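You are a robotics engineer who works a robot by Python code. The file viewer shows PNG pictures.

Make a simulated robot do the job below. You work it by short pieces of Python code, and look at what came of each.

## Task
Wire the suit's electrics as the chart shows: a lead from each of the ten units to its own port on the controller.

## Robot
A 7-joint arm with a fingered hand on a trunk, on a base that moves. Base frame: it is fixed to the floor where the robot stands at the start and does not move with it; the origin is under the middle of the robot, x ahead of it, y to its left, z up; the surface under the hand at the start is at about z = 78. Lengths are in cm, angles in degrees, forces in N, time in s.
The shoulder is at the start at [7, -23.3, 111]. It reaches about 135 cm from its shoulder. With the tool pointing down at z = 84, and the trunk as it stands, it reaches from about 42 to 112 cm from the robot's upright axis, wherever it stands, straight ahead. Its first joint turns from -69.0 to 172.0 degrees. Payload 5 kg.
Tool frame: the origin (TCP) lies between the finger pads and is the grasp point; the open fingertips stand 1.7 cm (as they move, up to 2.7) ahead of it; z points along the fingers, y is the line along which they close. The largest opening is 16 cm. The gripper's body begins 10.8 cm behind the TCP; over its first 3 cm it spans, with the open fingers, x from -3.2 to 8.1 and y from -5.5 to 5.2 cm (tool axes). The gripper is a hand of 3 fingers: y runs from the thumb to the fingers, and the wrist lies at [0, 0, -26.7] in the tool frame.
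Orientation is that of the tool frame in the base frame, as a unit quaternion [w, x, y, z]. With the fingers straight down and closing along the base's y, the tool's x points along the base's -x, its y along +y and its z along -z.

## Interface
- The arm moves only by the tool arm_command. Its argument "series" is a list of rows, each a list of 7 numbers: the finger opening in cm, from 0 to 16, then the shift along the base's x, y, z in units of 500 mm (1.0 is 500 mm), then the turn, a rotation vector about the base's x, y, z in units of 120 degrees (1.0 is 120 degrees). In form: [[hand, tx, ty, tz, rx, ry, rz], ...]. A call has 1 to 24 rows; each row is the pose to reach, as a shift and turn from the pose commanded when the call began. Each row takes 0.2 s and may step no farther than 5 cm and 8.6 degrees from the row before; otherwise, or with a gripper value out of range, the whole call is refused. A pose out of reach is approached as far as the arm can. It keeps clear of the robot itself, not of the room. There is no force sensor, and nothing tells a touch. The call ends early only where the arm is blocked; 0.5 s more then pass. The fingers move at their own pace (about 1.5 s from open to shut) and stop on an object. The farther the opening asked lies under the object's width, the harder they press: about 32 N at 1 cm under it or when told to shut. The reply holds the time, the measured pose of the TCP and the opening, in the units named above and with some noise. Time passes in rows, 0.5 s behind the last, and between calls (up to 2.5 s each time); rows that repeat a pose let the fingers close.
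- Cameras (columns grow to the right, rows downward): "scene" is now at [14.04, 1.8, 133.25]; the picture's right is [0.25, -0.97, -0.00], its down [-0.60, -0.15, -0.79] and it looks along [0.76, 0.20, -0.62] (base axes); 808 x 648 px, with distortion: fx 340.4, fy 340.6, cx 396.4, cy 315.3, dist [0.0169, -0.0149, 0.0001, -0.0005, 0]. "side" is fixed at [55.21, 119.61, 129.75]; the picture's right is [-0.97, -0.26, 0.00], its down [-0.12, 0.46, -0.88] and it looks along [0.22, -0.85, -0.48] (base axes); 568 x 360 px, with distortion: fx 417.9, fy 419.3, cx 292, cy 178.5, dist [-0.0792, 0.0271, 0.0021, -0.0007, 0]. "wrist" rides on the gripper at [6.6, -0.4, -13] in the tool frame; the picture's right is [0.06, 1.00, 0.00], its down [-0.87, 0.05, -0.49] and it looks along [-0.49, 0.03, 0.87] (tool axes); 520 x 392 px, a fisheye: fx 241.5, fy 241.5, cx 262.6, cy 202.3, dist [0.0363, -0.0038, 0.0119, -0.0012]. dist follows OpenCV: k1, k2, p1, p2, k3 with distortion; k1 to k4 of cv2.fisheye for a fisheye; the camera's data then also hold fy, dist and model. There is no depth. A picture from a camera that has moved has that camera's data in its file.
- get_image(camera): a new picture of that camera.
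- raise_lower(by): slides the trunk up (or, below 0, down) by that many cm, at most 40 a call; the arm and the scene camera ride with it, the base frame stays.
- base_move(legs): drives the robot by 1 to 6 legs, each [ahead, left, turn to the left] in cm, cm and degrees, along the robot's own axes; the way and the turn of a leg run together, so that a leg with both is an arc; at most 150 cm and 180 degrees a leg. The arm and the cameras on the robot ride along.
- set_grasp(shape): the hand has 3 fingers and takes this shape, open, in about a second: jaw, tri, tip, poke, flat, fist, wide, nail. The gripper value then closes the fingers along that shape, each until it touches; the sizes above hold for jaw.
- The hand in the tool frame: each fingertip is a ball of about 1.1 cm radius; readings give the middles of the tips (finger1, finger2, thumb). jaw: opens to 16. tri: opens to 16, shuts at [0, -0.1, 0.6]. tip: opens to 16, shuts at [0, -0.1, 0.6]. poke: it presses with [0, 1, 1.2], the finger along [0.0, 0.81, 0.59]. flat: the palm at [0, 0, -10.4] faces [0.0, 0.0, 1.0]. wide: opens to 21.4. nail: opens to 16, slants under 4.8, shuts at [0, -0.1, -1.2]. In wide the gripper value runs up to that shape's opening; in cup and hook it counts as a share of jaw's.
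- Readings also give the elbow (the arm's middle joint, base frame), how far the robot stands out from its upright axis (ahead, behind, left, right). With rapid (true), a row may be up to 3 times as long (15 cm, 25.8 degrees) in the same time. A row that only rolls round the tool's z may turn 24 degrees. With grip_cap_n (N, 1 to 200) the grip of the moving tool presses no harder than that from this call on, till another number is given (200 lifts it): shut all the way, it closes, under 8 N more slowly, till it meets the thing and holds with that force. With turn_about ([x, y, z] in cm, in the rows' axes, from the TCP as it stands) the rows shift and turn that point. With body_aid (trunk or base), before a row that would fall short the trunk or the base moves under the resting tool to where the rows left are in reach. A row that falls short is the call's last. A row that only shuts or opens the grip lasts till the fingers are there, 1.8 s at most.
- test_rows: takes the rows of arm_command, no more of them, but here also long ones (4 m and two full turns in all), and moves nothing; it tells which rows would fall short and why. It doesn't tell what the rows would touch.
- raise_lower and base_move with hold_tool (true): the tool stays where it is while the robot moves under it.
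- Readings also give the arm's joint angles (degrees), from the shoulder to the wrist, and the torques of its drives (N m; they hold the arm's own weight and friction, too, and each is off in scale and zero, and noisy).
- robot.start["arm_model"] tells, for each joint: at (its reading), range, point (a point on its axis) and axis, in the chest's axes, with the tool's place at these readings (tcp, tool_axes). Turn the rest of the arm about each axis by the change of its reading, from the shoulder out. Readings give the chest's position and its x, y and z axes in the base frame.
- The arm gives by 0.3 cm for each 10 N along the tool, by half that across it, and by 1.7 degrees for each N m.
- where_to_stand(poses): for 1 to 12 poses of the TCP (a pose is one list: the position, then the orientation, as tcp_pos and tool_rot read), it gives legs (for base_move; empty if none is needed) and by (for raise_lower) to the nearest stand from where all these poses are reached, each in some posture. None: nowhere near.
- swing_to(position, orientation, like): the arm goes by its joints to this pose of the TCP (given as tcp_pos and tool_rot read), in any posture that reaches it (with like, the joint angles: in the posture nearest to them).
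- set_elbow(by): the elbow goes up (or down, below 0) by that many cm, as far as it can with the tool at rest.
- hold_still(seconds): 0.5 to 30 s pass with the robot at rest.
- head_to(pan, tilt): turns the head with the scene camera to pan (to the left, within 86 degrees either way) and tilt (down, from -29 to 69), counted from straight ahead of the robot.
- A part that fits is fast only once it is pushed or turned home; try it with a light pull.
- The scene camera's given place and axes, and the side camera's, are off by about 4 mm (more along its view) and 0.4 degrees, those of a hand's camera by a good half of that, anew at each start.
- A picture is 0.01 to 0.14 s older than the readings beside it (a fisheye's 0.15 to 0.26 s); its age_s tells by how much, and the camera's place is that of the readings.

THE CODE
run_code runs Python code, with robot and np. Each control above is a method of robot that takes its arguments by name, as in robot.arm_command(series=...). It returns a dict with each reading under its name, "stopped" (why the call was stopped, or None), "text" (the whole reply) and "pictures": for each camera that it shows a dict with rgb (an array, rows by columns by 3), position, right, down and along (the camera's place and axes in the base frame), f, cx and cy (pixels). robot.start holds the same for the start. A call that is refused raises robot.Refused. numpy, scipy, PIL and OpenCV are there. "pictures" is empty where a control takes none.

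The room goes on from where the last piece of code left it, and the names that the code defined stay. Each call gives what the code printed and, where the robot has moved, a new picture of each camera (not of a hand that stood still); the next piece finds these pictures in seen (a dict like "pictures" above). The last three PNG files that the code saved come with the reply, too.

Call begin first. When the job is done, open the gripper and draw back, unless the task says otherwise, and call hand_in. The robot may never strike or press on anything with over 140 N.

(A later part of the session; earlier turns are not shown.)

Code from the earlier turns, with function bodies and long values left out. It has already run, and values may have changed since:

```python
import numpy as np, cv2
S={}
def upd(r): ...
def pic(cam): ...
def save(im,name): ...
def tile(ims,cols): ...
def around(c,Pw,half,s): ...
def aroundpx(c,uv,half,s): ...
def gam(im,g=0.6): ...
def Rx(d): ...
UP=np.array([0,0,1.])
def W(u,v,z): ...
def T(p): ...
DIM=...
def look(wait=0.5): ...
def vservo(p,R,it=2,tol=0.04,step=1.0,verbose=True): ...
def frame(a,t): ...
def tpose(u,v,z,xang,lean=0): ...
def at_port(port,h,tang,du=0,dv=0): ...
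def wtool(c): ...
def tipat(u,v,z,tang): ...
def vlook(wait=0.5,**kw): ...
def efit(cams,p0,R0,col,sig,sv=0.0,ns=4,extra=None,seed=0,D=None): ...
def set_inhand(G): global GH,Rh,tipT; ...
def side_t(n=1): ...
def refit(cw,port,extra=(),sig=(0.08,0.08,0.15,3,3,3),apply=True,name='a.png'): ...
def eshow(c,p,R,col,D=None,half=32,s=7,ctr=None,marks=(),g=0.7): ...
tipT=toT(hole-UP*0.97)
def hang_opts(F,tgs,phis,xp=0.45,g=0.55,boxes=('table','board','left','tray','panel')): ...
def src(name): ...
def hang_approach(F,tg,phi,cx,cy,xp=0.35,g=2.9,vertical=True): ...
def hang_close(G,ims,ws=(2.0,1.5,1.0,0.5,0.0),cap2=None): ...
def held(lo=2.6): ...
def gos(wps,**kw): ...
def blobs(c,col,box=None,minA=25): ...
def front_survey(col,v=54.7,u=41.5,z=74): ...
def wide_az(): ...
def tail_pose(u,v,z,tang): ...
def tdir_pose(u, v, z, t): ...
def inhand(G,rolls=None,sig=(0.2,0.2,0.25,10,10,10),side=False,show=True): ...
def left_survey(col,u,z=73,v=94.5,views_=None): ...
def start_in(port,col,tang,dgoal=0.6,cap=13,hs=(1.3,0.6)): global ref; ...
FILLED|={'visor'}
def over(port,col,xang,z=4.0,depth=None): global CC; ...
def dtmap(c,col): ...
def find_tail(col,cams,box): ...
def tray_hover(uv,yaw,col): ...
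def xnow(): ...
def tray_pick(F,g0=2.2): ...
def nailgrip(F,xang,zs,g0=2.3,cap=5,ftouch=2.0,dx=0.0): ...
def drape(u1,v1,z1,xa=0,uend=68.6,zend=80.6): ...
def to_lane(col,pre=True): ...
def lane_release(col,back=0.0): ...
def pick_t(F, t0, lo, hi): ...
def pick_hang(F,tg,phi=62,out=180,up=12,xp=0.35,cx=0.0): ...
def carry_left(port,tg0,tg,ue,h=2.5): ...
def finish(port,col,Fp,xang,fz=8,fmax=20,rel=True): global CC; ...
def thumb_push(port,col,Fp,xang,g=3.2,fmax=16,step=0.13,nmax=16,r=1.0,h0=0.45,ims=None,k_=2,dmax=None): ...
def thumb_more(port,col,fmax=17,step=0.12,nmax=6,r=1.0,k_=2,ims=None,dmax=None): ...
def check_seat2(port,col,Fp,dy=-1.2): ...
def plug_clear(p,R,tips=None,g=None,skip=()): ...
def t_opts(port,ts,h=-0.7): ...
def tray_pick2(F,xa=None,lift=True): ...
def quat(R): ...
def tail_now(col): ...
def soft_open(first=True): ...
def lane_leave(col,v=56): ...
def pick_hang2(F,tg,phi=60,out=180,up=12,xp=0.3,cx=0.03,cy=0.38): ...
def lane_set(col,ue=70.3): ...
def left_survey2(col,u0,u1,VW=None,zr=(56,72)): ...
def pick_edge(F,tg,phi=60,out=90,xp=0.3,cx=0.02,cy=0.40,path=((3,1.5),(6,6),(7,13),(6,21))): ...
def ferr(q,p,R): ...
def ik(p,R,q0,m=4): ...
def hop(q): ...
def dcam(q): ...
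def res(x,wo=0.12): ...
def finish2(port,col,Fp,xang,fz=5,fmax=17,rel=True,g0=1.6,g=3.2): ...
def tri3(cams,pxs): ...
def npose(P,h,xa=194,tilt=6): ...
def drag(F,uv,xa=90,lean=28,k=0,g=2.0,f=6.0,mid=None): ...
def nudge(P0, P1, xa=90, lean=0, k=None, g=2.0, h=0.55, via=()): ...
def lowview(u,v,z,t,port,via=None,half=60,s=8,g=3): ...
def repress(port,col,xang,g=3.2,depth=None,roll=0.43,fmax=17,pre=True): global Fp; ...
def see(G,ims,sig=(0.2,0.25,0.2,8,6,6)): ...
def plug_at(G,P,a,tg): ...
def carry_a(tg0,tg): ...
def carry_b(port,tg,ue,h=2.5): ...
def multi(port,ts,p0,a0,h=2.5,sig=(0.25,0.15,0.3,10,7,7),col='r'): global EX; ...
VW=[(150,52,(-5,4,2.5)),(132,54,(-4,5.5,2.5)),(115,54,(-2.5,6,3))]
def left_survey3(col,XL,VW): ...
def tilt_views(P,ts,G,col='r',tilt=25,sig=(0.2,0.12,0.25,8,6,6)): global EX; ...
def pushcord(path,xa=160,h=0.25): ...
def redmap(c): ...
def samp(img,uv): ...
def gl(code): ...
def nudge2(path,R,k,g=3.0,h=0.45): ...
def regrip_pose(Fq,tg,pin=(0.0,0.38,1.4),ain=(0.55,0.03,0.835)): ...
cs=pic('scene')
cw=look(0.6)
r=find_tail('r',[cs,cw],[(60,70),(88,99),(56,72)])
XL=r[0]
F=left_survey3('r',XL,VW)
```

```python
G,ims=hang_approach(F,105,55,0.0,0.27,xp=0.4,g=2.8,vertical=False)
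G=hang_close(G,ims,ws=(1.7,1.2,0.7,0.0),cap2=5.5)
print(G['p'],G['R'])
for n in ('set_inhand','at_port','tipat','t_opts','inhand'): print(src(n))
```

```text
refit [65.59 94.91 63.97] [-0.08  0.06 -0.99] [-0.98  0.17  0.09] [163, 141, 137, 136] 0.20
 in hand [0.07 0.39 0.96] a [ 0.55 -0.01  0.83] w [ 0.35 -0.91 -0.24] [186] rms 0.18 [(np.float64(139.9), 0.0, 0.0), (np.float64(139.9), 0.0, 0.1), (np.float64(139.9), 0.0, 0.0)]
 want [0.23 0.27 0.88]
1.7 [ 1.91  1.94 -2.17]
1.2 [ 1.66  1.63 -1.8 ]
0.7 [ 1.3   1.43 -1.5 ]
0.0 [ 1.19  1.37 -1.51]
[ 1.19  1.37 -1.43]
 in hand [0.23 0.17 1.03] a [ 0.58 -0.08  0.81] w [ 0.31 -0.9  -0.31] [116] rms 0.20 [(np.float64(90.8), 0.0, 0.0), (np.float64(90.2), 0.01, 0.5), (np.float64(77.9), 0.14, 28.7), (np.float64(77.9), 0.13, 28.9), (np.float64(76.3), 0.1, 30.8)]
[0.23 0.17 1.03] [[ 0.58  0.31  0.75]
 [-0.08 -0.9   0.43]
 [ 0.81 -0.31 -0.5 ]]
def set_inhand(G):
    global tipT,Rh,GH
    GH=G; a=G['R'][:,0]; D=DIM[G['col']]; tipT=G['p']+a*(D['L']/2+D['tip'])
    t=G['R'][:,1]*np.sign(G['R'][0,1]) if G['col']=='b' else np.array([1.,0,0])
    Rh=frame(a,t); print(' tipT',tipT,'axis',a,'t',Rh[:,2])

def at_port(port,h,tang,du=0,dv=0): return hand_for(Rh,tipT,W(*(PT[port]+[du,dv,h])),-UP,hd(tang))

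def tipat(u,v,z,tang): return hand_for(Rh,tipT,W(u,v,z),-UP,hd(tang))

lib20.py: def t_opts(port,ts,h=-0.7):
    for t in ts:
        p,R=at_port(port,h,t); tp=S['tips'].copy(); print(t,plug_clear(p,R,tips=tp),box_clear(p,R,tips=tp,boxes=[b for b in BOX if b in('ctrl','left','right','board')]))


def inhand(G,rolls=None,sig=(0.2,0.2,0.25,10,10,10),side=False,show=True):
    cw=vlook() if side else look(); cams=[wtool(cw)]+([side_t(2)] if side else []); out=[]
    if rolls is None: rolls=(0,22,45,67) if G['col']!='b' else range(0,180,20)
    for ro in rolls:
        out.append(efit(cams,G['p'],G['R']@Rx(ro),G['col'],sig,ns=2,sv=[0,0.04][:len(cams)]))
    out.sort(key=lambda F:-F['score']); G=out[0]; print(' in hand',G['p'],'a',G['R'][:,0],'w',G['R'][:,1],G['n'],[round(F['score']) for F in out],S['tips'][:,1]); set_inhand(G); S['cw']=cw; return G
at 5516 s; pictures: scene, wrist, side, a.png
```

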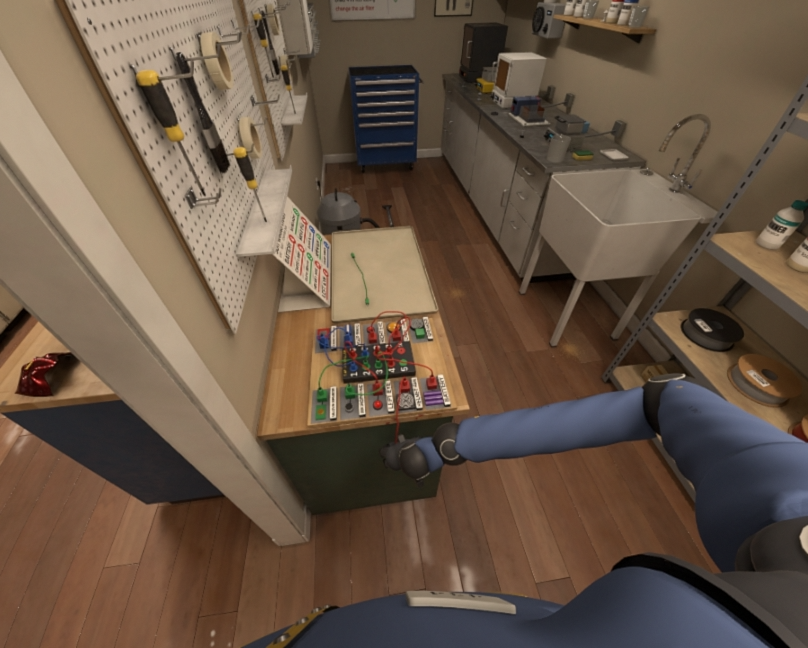

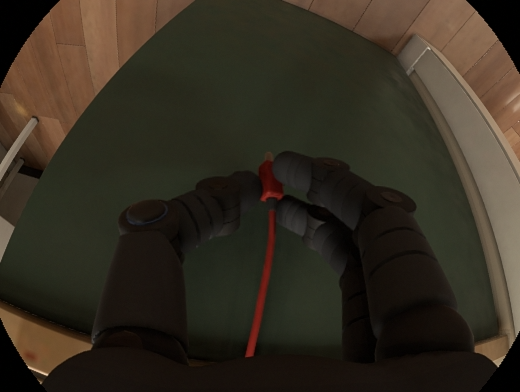

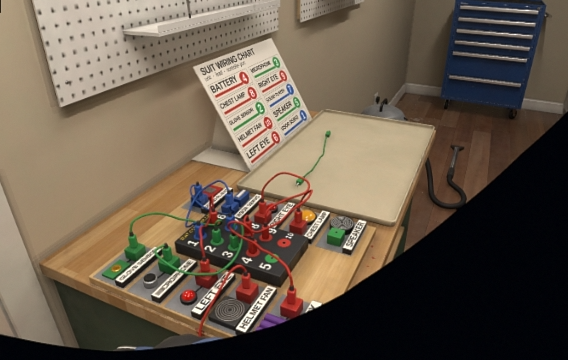

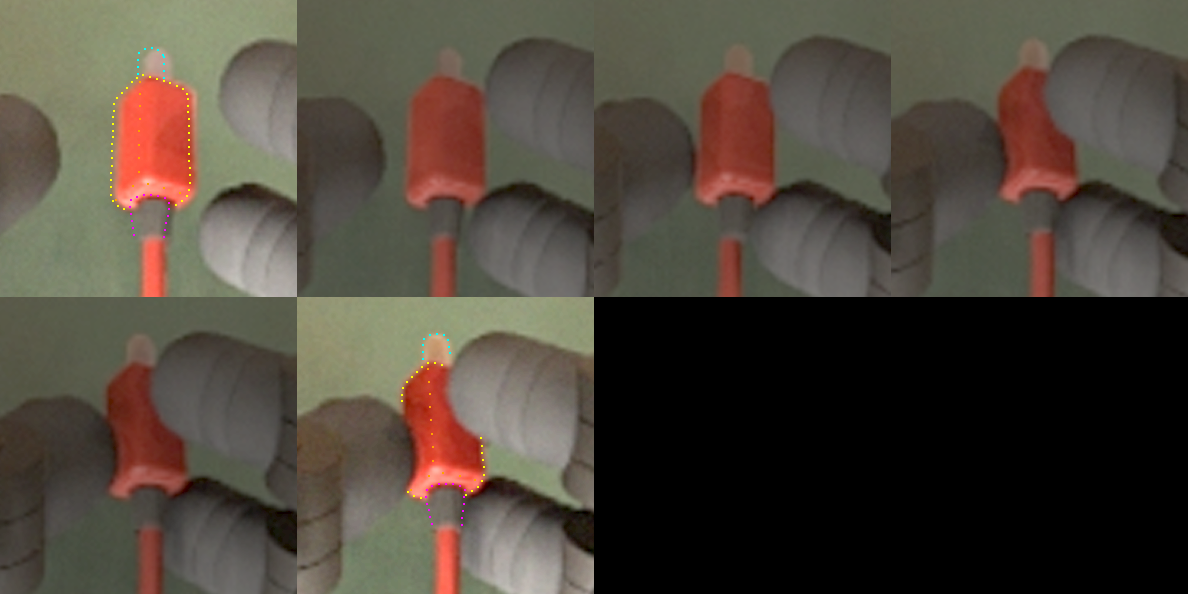

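```python
set_inhand(G)
tp=T(S['cp']+S['cR']@tipT); print(tp)
gos([tipat(65.3,96.5,65.5,105),tipat(64.5,99.5,74,108),tipat(63,100,84,120),tipat(59,96,93,145)],step=1.2,astep=3)
G=inhand(GH,side=False)
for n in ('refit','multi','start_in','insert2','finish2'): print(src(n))
```

```text
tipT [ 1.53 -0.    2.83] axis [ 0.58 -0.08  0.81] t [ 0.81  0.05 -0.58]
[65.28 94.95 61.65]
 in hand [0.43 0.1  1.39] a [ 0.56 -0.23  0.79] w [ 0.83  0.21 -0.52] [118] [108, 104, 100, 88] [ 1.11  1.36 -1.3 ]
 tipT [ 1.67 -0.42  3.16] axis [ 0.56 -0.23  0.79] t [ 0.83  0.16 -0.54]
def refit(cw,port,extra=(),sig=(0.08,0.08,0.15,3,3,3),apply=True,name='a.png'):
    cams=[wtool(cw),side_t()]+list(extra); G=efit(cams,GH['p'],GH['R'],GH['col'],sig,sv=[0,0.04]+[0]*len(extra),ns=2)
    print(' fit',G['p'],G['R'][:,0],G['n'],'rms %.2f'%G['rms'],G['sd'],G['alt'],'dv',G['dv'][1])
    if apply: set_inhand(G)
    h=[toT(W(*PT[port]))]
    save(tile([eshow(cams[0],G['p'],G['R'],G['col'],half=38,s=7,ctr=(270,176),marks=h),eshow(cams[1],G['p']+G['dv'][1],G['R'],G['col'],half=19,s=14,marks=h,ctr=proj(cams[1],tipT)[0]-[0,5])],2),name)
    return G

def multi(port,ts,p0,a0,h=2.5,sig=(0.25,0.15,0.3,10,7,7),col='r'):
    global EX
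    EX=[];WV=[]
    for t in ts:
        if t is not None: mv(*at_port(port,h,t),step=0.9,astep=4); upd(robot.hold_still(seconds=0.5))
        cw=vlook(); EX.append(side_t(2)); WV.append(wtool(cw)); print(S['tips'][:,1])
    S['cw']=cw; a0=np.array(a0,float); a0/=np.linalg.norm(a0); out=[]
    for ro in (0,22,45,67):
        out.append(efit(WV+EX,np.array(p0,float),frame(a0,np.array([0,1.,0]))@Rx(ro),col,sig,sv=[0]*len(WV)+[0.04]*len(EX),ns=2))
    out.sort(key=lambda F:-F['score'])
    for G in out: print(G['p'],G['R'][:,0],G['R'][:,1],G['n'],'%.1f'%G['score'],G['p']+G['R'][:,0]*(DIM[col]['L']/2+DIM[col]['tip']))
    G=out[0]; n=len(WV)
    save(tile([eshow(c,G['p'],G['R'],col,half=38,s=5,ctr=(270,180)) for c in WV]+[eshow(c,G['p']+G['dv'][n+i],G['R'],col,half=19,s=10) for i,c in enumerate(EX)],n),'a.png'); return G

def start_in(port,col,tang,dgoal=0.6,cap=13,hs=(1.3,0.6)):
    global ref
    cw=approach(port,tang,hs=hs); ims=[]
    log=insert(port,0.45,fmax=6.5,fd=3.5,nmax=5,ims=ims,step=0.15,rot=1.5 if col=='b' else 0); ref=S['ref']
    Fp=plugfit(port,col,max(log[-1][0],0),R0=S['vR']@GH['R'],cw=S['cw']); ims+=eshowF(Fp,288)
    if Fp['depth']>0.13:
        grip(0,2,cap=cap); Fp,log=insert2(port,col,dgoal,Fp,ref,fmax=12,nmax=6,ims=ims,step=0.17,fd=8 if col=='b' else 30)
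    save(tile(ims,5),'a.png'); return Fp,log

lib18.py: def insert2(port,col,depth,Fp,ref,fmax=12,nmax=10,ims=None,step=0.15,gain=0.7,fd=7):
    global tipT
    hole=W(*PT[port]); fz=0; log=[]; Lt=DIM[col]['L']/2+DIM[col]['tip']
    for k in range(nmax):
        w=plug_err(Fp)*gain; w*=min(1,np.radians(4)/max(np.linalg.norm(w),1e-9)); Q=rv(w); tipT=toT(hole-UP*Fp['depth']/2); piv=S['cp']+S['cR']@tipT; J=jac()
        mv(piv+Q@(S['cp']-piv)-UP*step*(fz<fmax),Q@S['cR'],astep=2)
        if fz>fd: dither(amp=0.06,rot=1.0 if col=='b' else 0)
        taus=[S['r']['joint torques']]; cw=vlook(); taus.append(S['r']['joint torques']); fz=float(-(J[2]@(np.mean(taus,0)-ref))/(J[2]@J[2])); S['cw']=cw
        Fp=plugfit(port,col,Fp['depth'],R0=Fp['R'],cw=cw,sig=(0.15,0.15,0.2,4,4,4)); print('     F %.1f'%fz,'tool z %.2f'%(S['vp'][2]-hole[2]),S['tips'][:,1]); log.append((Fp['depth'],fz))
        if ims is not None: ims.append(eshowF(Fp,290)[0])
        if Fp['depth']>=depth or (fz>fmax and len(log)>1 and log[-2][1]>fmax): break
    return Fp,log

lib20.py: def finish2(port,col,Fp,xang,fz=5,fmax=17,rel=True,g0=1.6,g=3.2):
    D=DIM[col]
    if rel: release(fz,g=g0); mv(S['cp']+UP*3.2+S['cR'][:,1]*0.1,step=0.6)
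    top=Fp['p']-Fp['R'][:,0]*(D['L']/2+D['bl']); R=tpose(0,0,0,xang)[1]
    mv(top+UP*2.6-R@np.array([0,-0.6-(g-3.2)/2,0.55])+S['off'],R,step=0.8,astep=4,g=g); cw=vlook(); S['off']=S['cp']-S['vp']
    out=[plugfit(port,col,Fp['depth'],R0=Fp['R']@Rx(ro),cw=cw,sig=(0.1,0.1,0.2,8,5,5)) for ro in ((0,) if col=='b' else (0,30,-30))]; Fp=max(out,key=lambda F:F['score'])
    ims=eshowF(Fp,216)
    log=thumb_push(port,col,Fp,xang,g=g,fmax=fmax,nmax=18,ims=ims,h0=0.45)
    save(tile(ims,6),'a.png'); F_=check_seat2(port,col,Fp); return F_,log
at 5525 s; pictures: scene, wrist, side
```

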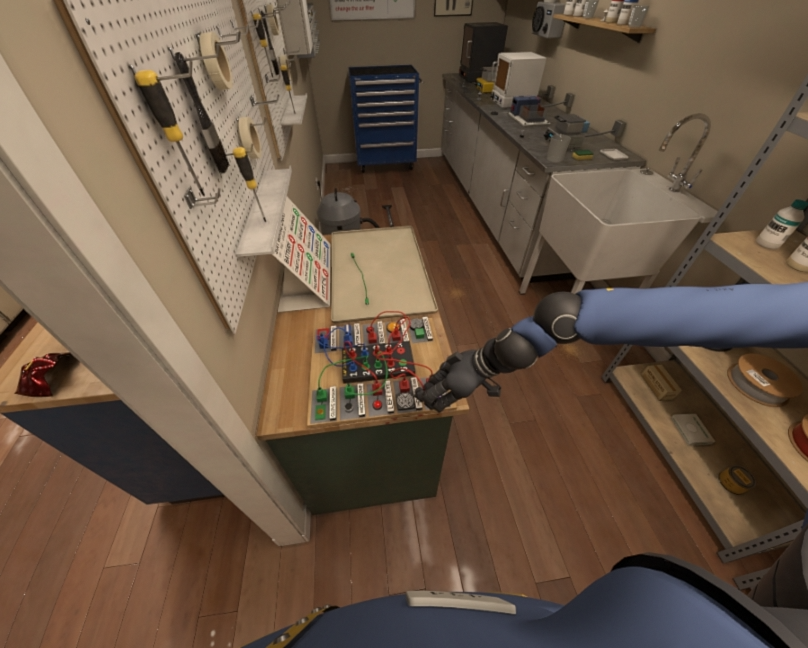

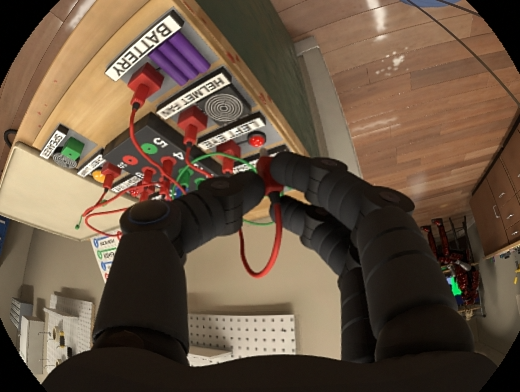

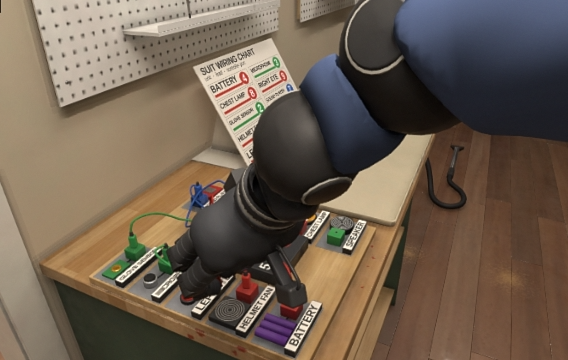

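```python
cw=look(0.5); ct=wtool(cw)
save(tile([gam(aroundpx(cw,(271,180),40,7),0.6),eshow(ct,GH['p'],GH['R'],'r',half=40,s=7,ctr=(271,180))],2),'a.png'); print(S['tips'])
```

```text
[[ 1.48  1.11  0.6 ]
 [-1.47  1.36  0.61]
 [ 0.03 -1.3   0.38]]
at 5525 s; pictures: scene, wrist, side, a.png
```

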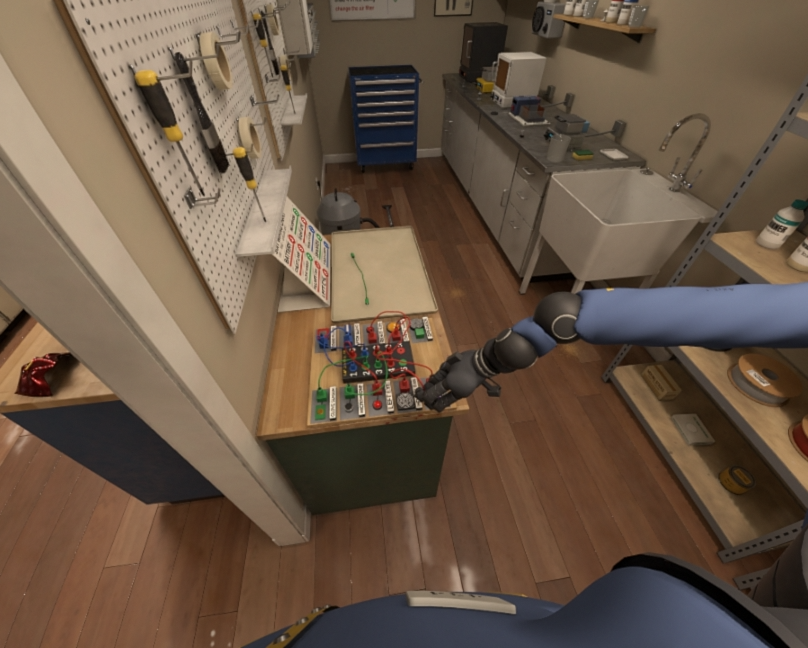

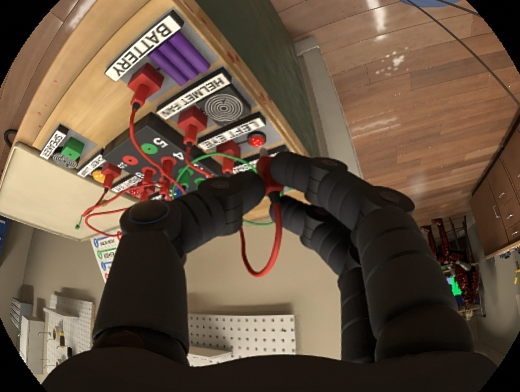

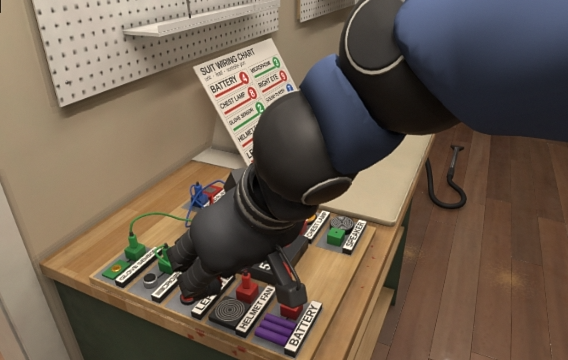

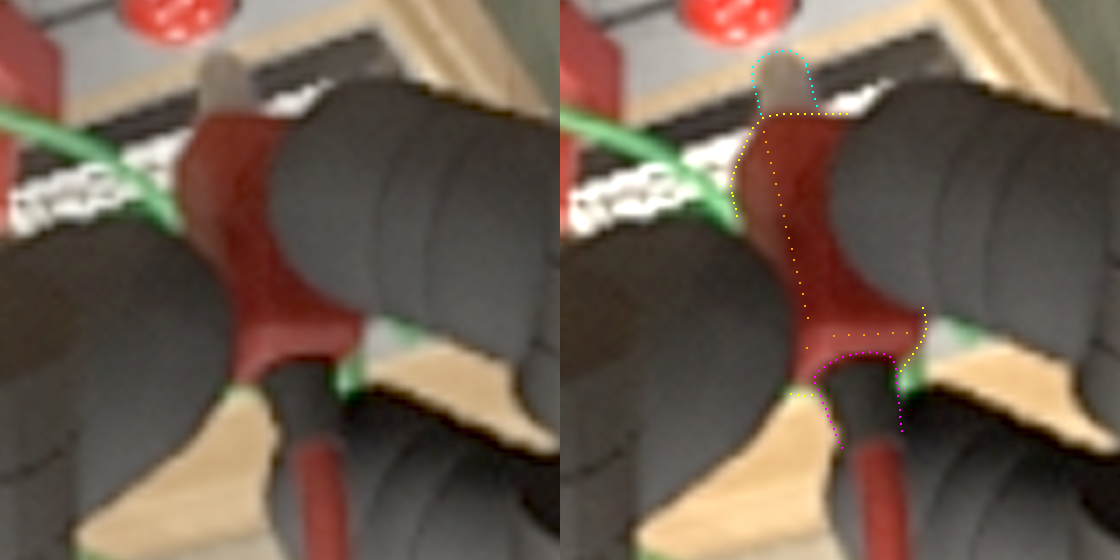

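```python
gos([tipat(55.5,87,95,175),tipat(56,78,94,195),tipat(59,73,89,200)],step=1.2,astep=3)
G=inhand(GH,side=True)
t_opts('p10',range(170,251,10))
cw=S['cw']; ct=wtool(cw)
save(tile([gam(aroundpx(cw,(271,180),40,7),0.6),eshow(ct,GH['p'],GH['R'],'r',half=40,s=7,ctr=(271,180))],2),'a.png'); print(S['tips'])
```

```text
in hand [0.43 0.15 1.59] a [ 0.63 -0.23  0.74] w [ 0.68  0.63 -0.38] [109, 23] [117, 105, 105, 99] [ 1.11  1.36 -1.3 ]
 tipT [ 1.83 -0.35  3.24] axis [ 0.63 -0.23  0.74] t [ 0.78  0.19 -0.6 ]
170 {'p9': 1.58, 'chest': 3.19, 'p4': 3.41} {'board': 3.73, 'left': 7.39, 'right': 2.93}
180 {'p9': 1.73, 'chest': 2.4, 'p4': 3.39} {'board': 3.73, 'left': 7.82, 'right': 2.87}
190 {'chest': 1.65, 'p9': 1.9, 'p4': 3.41} {'board': 3.73, 'left': 8.3, 'right': 2.85}
200 {'chest': 1.18, 'p9': 1.77, 'p4': 3.47} {'board': 3.73, 'left': 8.74, 'right': 2.85}
210 {'chest': 1.14, 'p9': 1.47, 'p4': 3.56} {'board': 3.73, 'left': 8.71, 'right': 2.91}
220 {'p9': 1.16, 'chest': 1.55, 'p4': 3.69} {'board': 3.73, 'left': 8.7, 'right': 3.0}
230 {'p9': 0.87, 'chest': 2.29, 'p4': 3.84} {'board': 3.73, 'left': 8.72, 'right': 3.13}
240 {'p9': 0.6, 'chest': 3.11, 'reye': 3.36} {'board': 3.73, 'left': 8.76, 'right': 3.26}
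250 {'p9': 0.28, 'reye': 3.1, 'p8': 3.38} {'board': 3.73, 'left': 8.84, 'right': 3.08}
[[ 1.48  1.11  0.6 ]
 [-1.47  1.36  0.61]
 [ 0.03 -1.3   0.38]]
at 5533 s; pictures: scene, wrist, side, a.png
```

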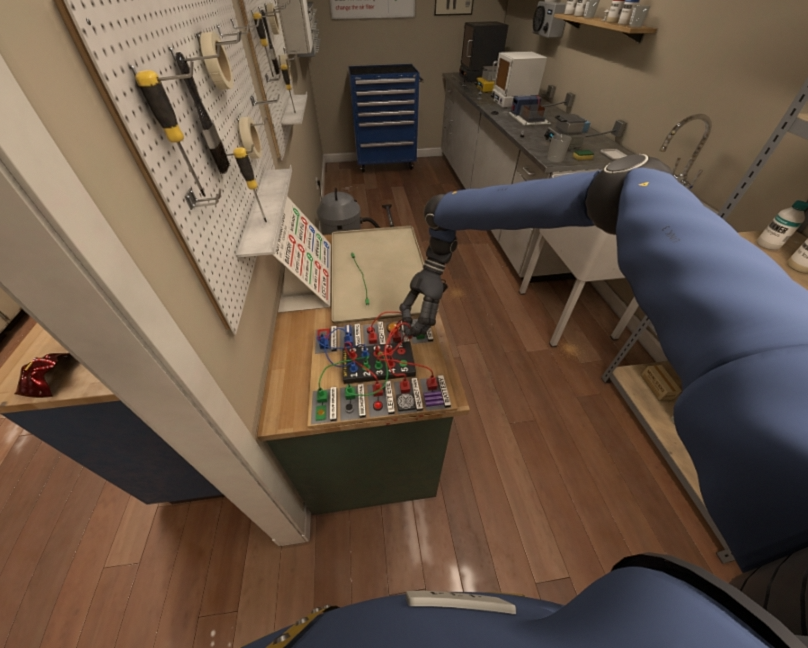

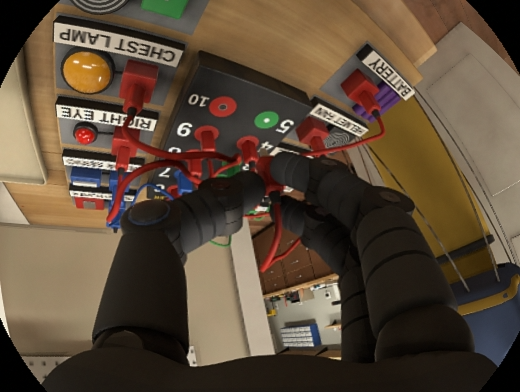

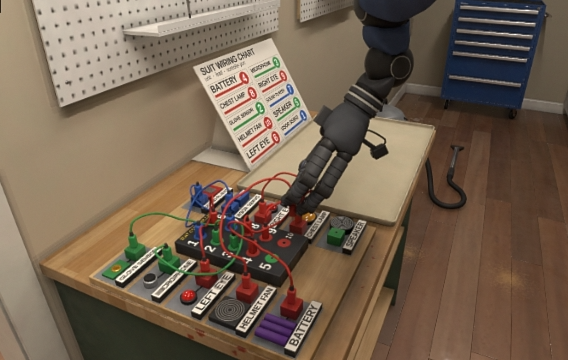

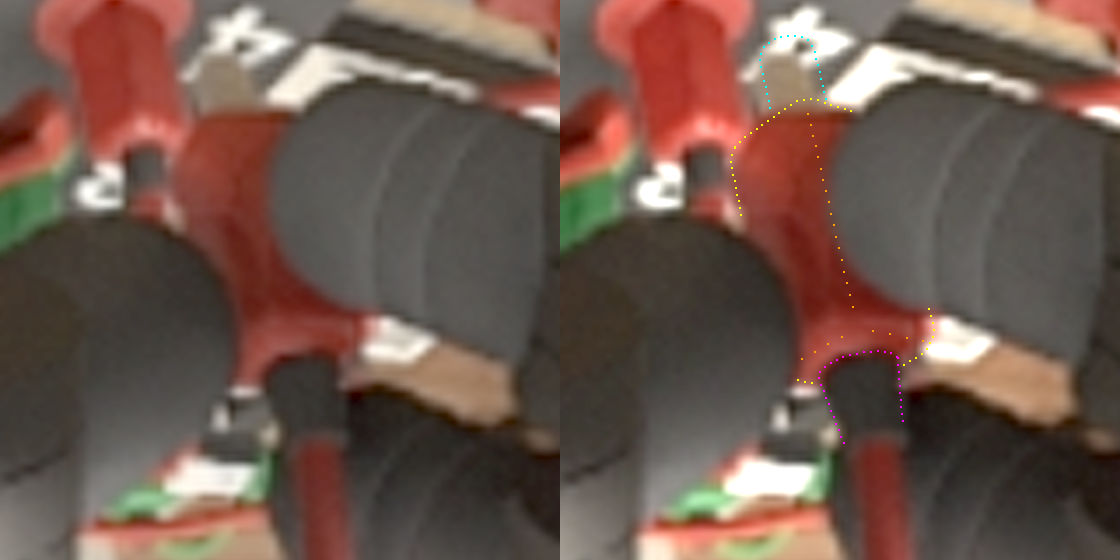

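```python
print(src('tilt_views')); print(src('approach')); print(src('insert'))
G0=dict(GH); G0['p']=np.array([0.43,0.1,1.39]); a=np.array([0.56,-0.23,0.79]); a/=np.linalg.norm(a); G0['R']=frame(a,np.cross(a,[0.83,0.21,-0.52])); print(G0['R'])
set_inhand(G0)
G=multi('p10',(175,195,215),G0['p'],a,h=2.3,sig=(0.2,0.12,0.25,8,6,6))
```

```text
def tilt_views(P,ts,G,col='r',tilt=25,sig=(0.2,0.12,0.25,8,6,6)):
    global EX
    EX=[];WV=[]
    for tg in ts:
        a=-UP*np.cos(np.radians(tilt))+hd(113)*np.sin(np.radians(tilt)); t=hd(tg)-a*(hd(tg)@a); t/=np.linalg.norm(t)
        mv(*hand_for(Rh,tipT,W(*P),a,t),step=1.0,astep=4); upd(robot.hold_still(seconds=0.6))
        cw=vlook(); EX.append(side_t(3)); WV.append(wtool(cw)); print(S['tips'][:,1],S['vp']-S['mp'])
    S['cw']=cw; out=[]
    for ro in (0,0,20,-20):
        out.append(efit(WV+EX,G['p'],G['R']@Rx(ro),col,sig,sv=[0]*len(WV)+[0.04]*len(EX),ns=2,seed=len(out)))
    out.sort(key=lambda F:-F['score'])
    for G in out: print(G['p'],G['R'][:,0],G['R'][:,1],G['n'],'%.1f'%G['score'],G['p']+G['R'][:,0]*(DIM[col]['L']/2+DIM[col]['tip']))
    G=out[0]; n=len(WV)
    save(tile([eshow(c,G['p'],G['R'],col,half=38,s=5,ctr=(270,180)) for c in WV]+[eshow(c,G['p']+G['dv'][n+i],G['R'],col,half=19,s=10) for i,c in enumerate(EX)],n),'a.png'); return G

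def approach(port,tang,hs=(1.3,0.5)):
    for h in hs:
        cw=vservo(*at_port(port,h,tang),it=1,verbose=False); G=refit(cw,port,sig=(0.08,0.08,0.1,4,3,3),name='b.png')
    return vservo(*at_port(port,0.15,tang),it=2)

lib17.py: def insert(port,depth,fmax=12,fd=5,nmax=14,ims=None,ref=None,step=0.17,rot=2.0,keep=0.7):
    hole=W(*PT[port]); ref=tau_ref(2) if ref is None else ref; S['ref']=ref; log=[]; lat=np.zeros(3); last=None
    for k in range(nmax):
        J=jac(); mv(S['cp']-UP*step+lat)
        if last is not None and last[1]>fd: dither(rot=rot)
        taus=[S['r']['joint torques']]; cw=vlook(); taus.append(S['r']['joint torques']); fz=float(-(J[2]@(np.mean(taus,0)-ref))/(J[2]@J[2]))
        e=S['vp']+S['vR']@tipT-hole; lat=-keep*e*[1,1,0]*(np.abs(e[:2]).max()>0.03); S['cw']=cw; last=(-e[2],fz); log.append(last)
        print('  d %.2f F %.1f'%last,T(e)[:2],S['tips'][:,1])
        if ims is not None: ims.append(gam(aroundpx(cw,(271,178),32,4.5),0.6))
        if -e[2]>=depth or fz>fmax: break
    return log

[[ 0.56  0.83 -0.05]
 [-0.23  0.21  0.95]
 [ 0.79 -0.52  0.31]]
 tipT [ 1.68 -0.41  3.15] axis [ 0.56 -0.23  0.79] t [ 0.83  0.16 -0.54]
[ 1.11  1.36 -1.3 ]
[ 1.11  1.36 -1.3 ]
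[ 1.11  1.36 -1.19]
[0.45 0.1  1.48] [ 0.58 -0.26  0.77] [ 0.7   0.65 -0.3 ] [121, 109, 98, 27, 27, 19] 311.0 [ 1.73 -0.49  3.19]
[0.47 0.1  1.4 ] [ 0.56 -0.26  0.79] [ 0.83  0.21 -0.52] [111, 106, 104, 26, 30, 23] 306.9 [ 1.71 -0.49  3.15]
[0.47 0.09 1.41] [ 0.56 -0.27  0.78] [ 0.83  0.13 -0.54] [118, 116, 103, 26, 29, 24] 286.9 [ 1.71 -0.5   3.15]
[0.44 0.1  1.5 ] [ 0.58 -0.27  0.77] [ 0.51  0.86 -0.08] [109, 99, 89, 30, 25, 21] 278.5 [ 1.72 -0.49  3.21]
at 5541 s; pictures: scene, wrist, side, a.png
```

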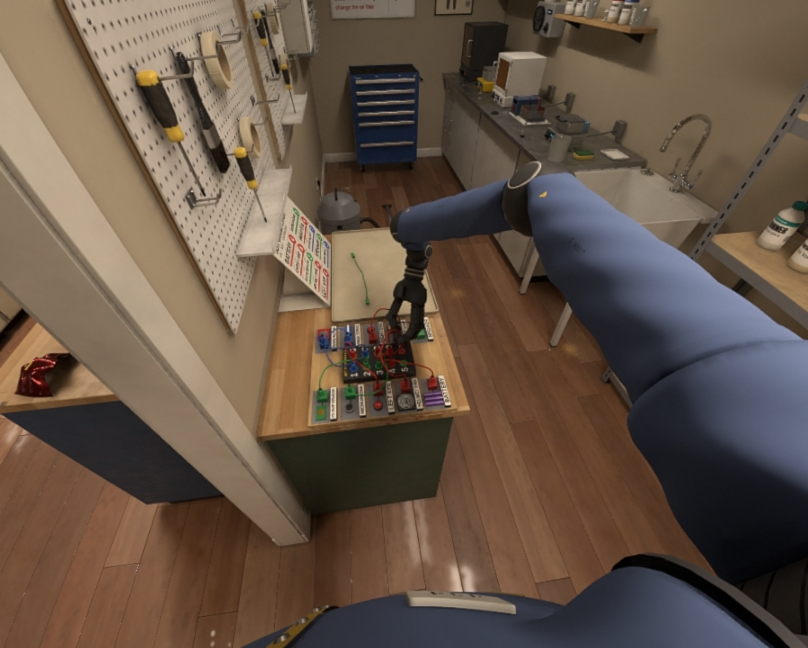

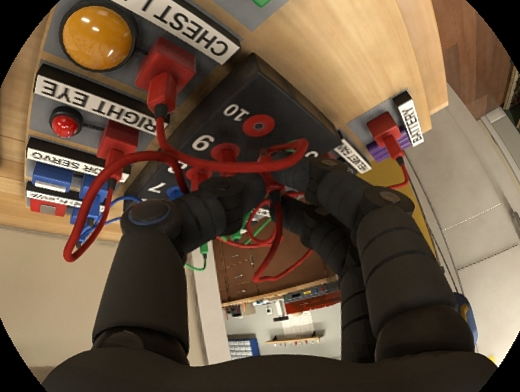

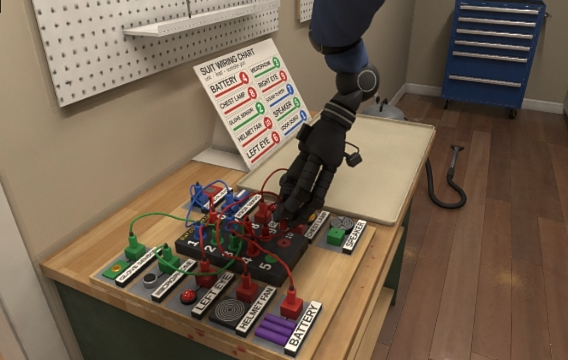

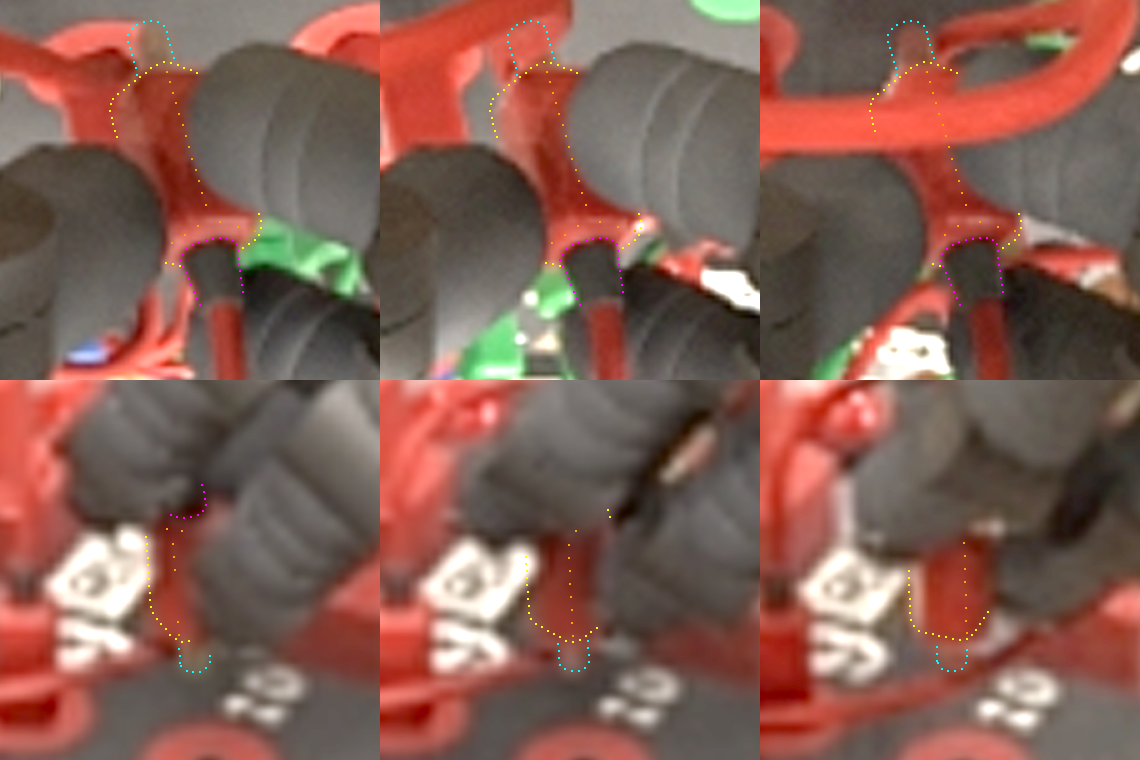

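```python
G0['p']=np.array([0.45,0.1,1.39]); a=np.array([0.56,-0.25,0.79]); a/=np.linalg.norm(a); G0['R']=frame(a,np.cross(a,[0.83,0.21,-0.52])); set_inhand(G0)
gos([at_port('p10',3,195),at_port('p10',4,175,du=-1),at_port('p10',6,170,du=-4.5,dv=0.5)],step=0.9,astep=4)
cw=look(0.6); cs=pic('scene'); cd=pic('side'); X=W(63,71,86)
save(tile([gam(around(cw,X,110,3),0.7),gam(around(cs,X,41,8),0.7),gam(around(cd,X,55,6),0.7)],3),'a.png'); print(S['tips'][:,1])
```

```text
tipT [ 1.69 -0.45  3.14] axis [ 0.56 -0.25  0.79] t [ 0.83  0.17 -0.53]
[ 0.97  1.23 -1.19]
at 5546 s; pictures: scene, wrist, side, a.png
```

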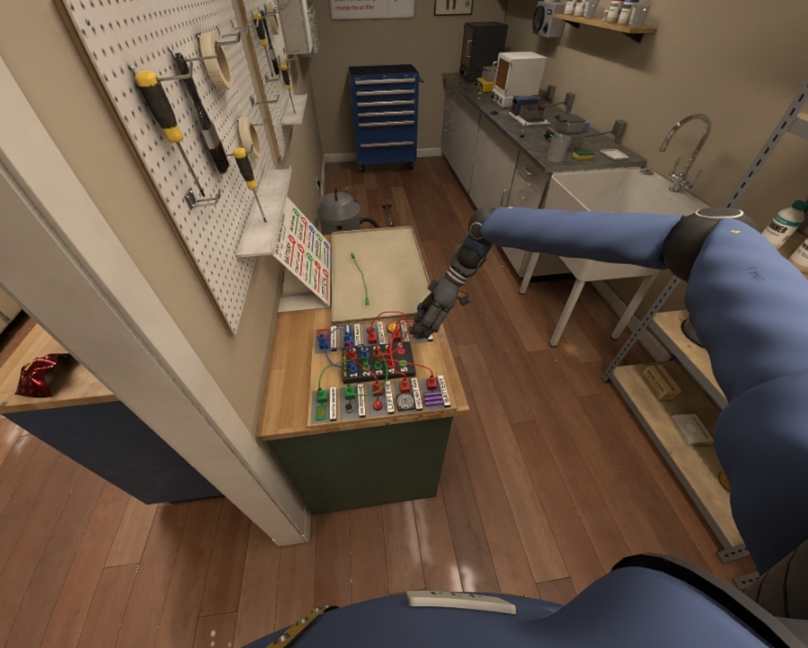

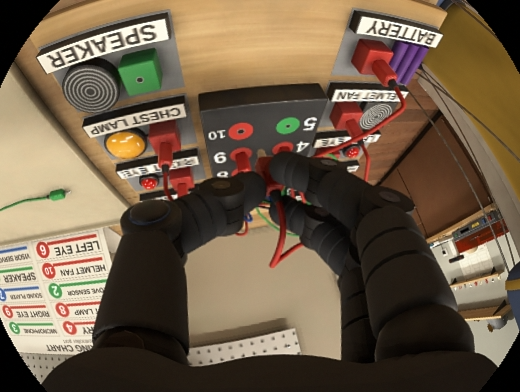

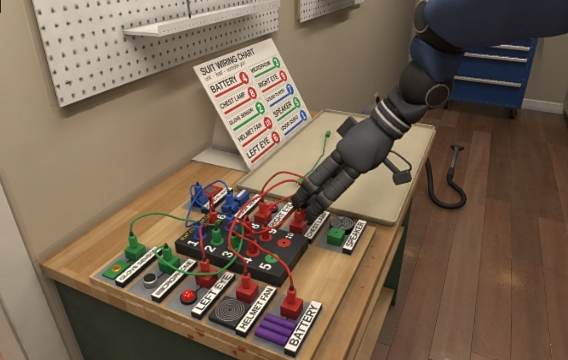

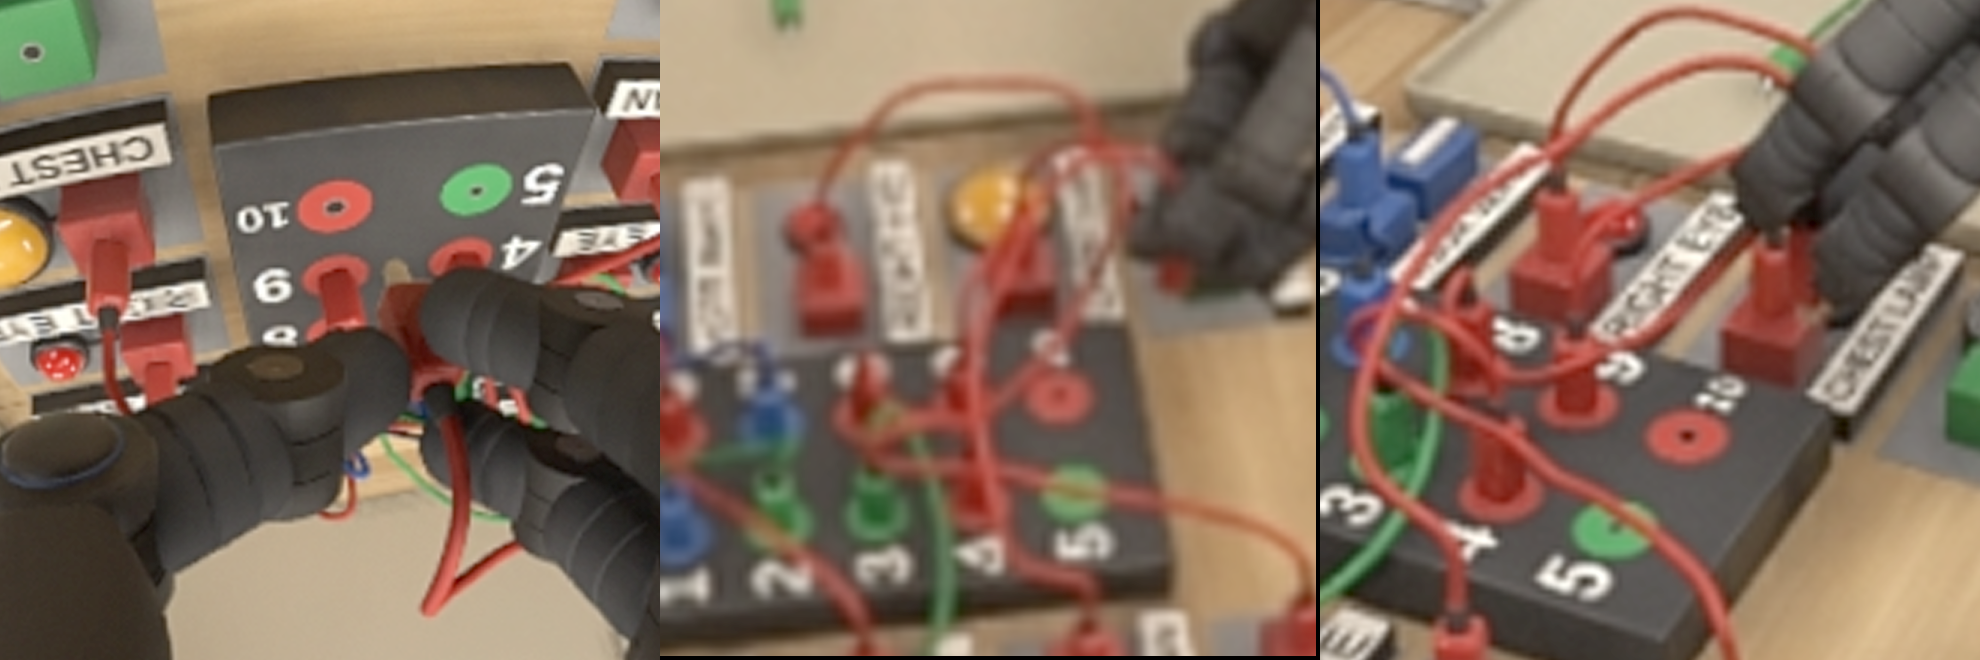

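```python
cw=vlook(); ct=wtool(cw)
out=[efit([ct,side_t(3)],GH['p'],GH['R']@Rx(ro),'r',(0.15,0.12,0.2,6,5,5),sv=[0,0.04],ns=2,seed=i) for i,ro in enumerate((0,0,15,-15))]
for G in out: print(G['p'],G['R'][:,0],G['R'][:,1],G['n'],'%.1f'%G['score'],G['p']+G['R'][:,0]*(DIM['r']['L']/2+DIM['r']['tip']))
G=max(out,key=lambda F:F['score']); c2=side_t(3)
save(tile([gam(aroundpx(cw,(271,180),40,7),0.6),eshow(ct,G['p'],G['R'],'r',half=40,s=7,ctr=(271,180)),eshow(c2,G['p']+G['dv'][1],G['R'],'r',half=20,s=14)],3),'a.png'); print(S['tips'])
```

```text
[0.41 0.1  1.52] [ 0.5  -0.3   0.81] [ 0.86  0.23 -0.45] [112, 33] 115.4 [ 1.53 -0.56  3.32]
[0.41 0.1  1.53] [ 0.5  -0.3   0.81] [ 0.86  0.23 -0.45] [112, 30] 115.4 [ 1.53 -0.56  3.33]
[0.41 0.1  1.51] [ 0.5  -0.3   0.81] [ 0.86  0.31 -0.42] [118, 31] 114.4 [ 1.52 -0.56  3.31]
[0.4  0.1  1.54] [ 0.51 -0.3   0.81] [ 0.86  0.18 -0.47] [112, 30] 113.6 [ 1.52 -0.57  3.34]
[[ 1.59  0.97  0.55]
 [-1.49  1.23  0.5 ]
 [-0.03 -1.19  0.46]]
at 5547 s; pictures: scene, wrist, side, a.png
```

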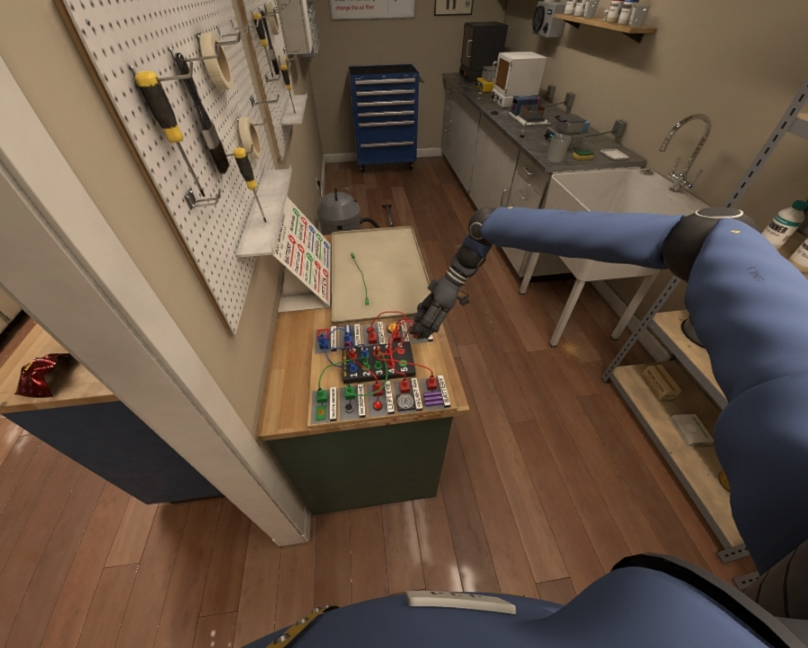

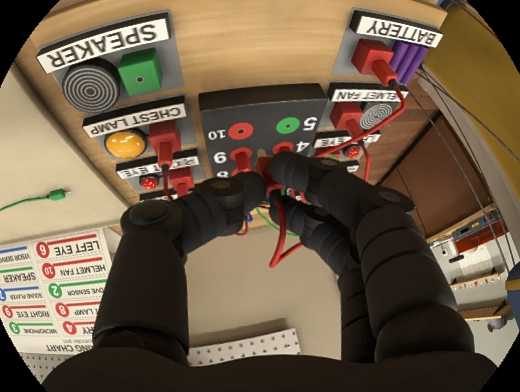

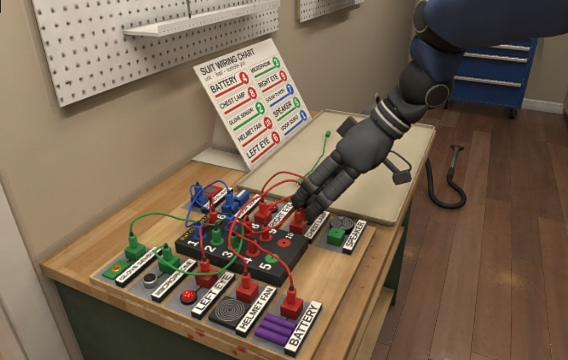

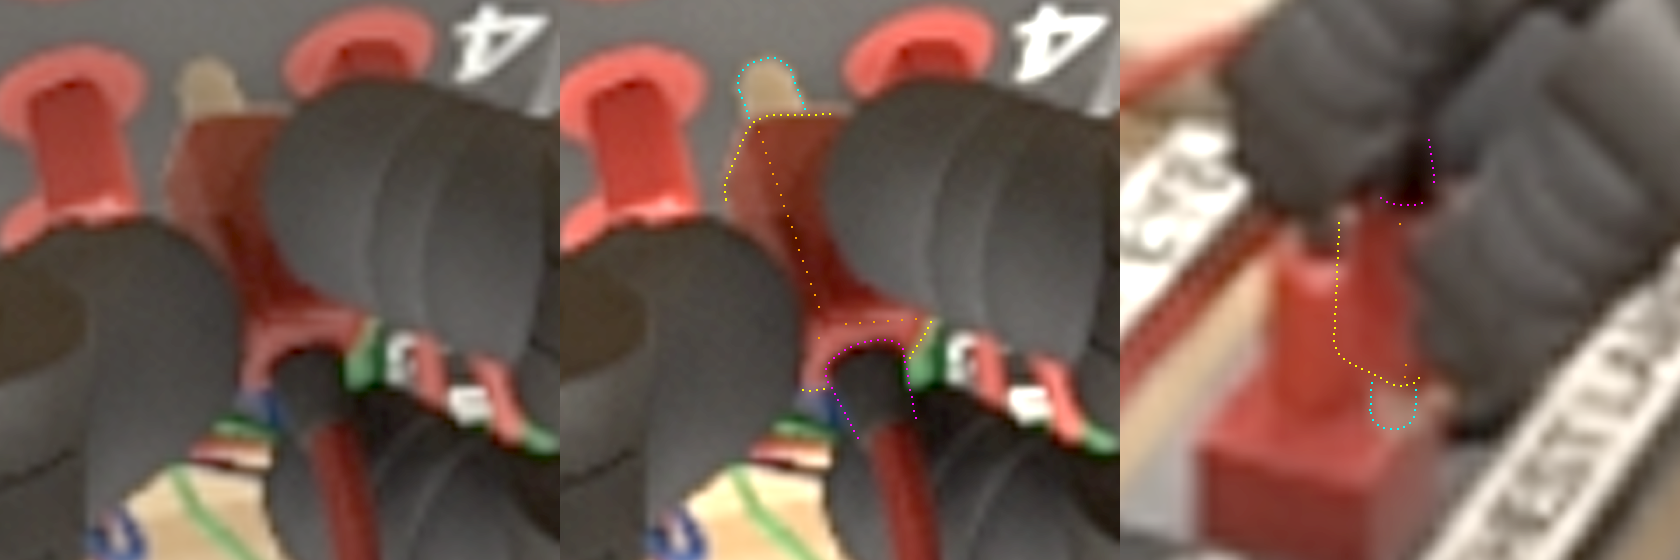

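```python
set_inhand(out[0]); t_opts('p10',(150,160,170,180))
gos([at_port('p10',1.6,168,du=-4.5,dv=0.3),at_port('p10',1.3,168,du=-1.5)],step=0.8,astep=3)
cw=vservo(*at_port('p10',1.2,168),it=1,verbose=False); G=refit(cw,'p10',sig=(0.08,0.08,0.1,4,3,3),name='b.png'); print(S['tips'][:,1])
```

```text
tipT [ 1.53 -0.56  3.32] axis [ 0.5  -0.3   0.81] t [ 0.86  0.17 -0.47]
150 {'p9': 1.13, 'p4': 3.54, 'chest': 4.08} {'board': 3.94, 'left': 7.36, 'right': 3.07}
160 {'p9': 1.18, 'chest': 3.44, 'p4': 3.49} {'board': 3.94, 'left': 7.61, 'right': 2.98}
170 {'p9': 1.27, 'chest': 2.71, 'p4': 3.4} {'board': 3.94, 'left': 7.93, 'right': 2.91}
180 {'p9': 1.4, 'chest': 1.93, 'p4': 3.32} {'board': 3.94, 'left': 8.31, 'right': 2.86}
 fit [0.44 0.1  1.5 ] [ 0.51 -0.3   0.8 ] [110, 28] rms 0.23 [0.02 0.01 0.05 1.91 0.42 0.58] [(np.float64(112.7), 0.0, 0.0), (np.float64(111.1), 0.01, 0.1)] dv [ 0.03 -0.    0.01]
 tipT [ 1.58 -0.57  3.28] axis [ 0.51 -0.3   0.8 ] t [ 0.86  0.18 -0.48]
[ 0.97  1.23 -1.19]
at 5552 s; pictures: scene, wrist, side, b.png
```

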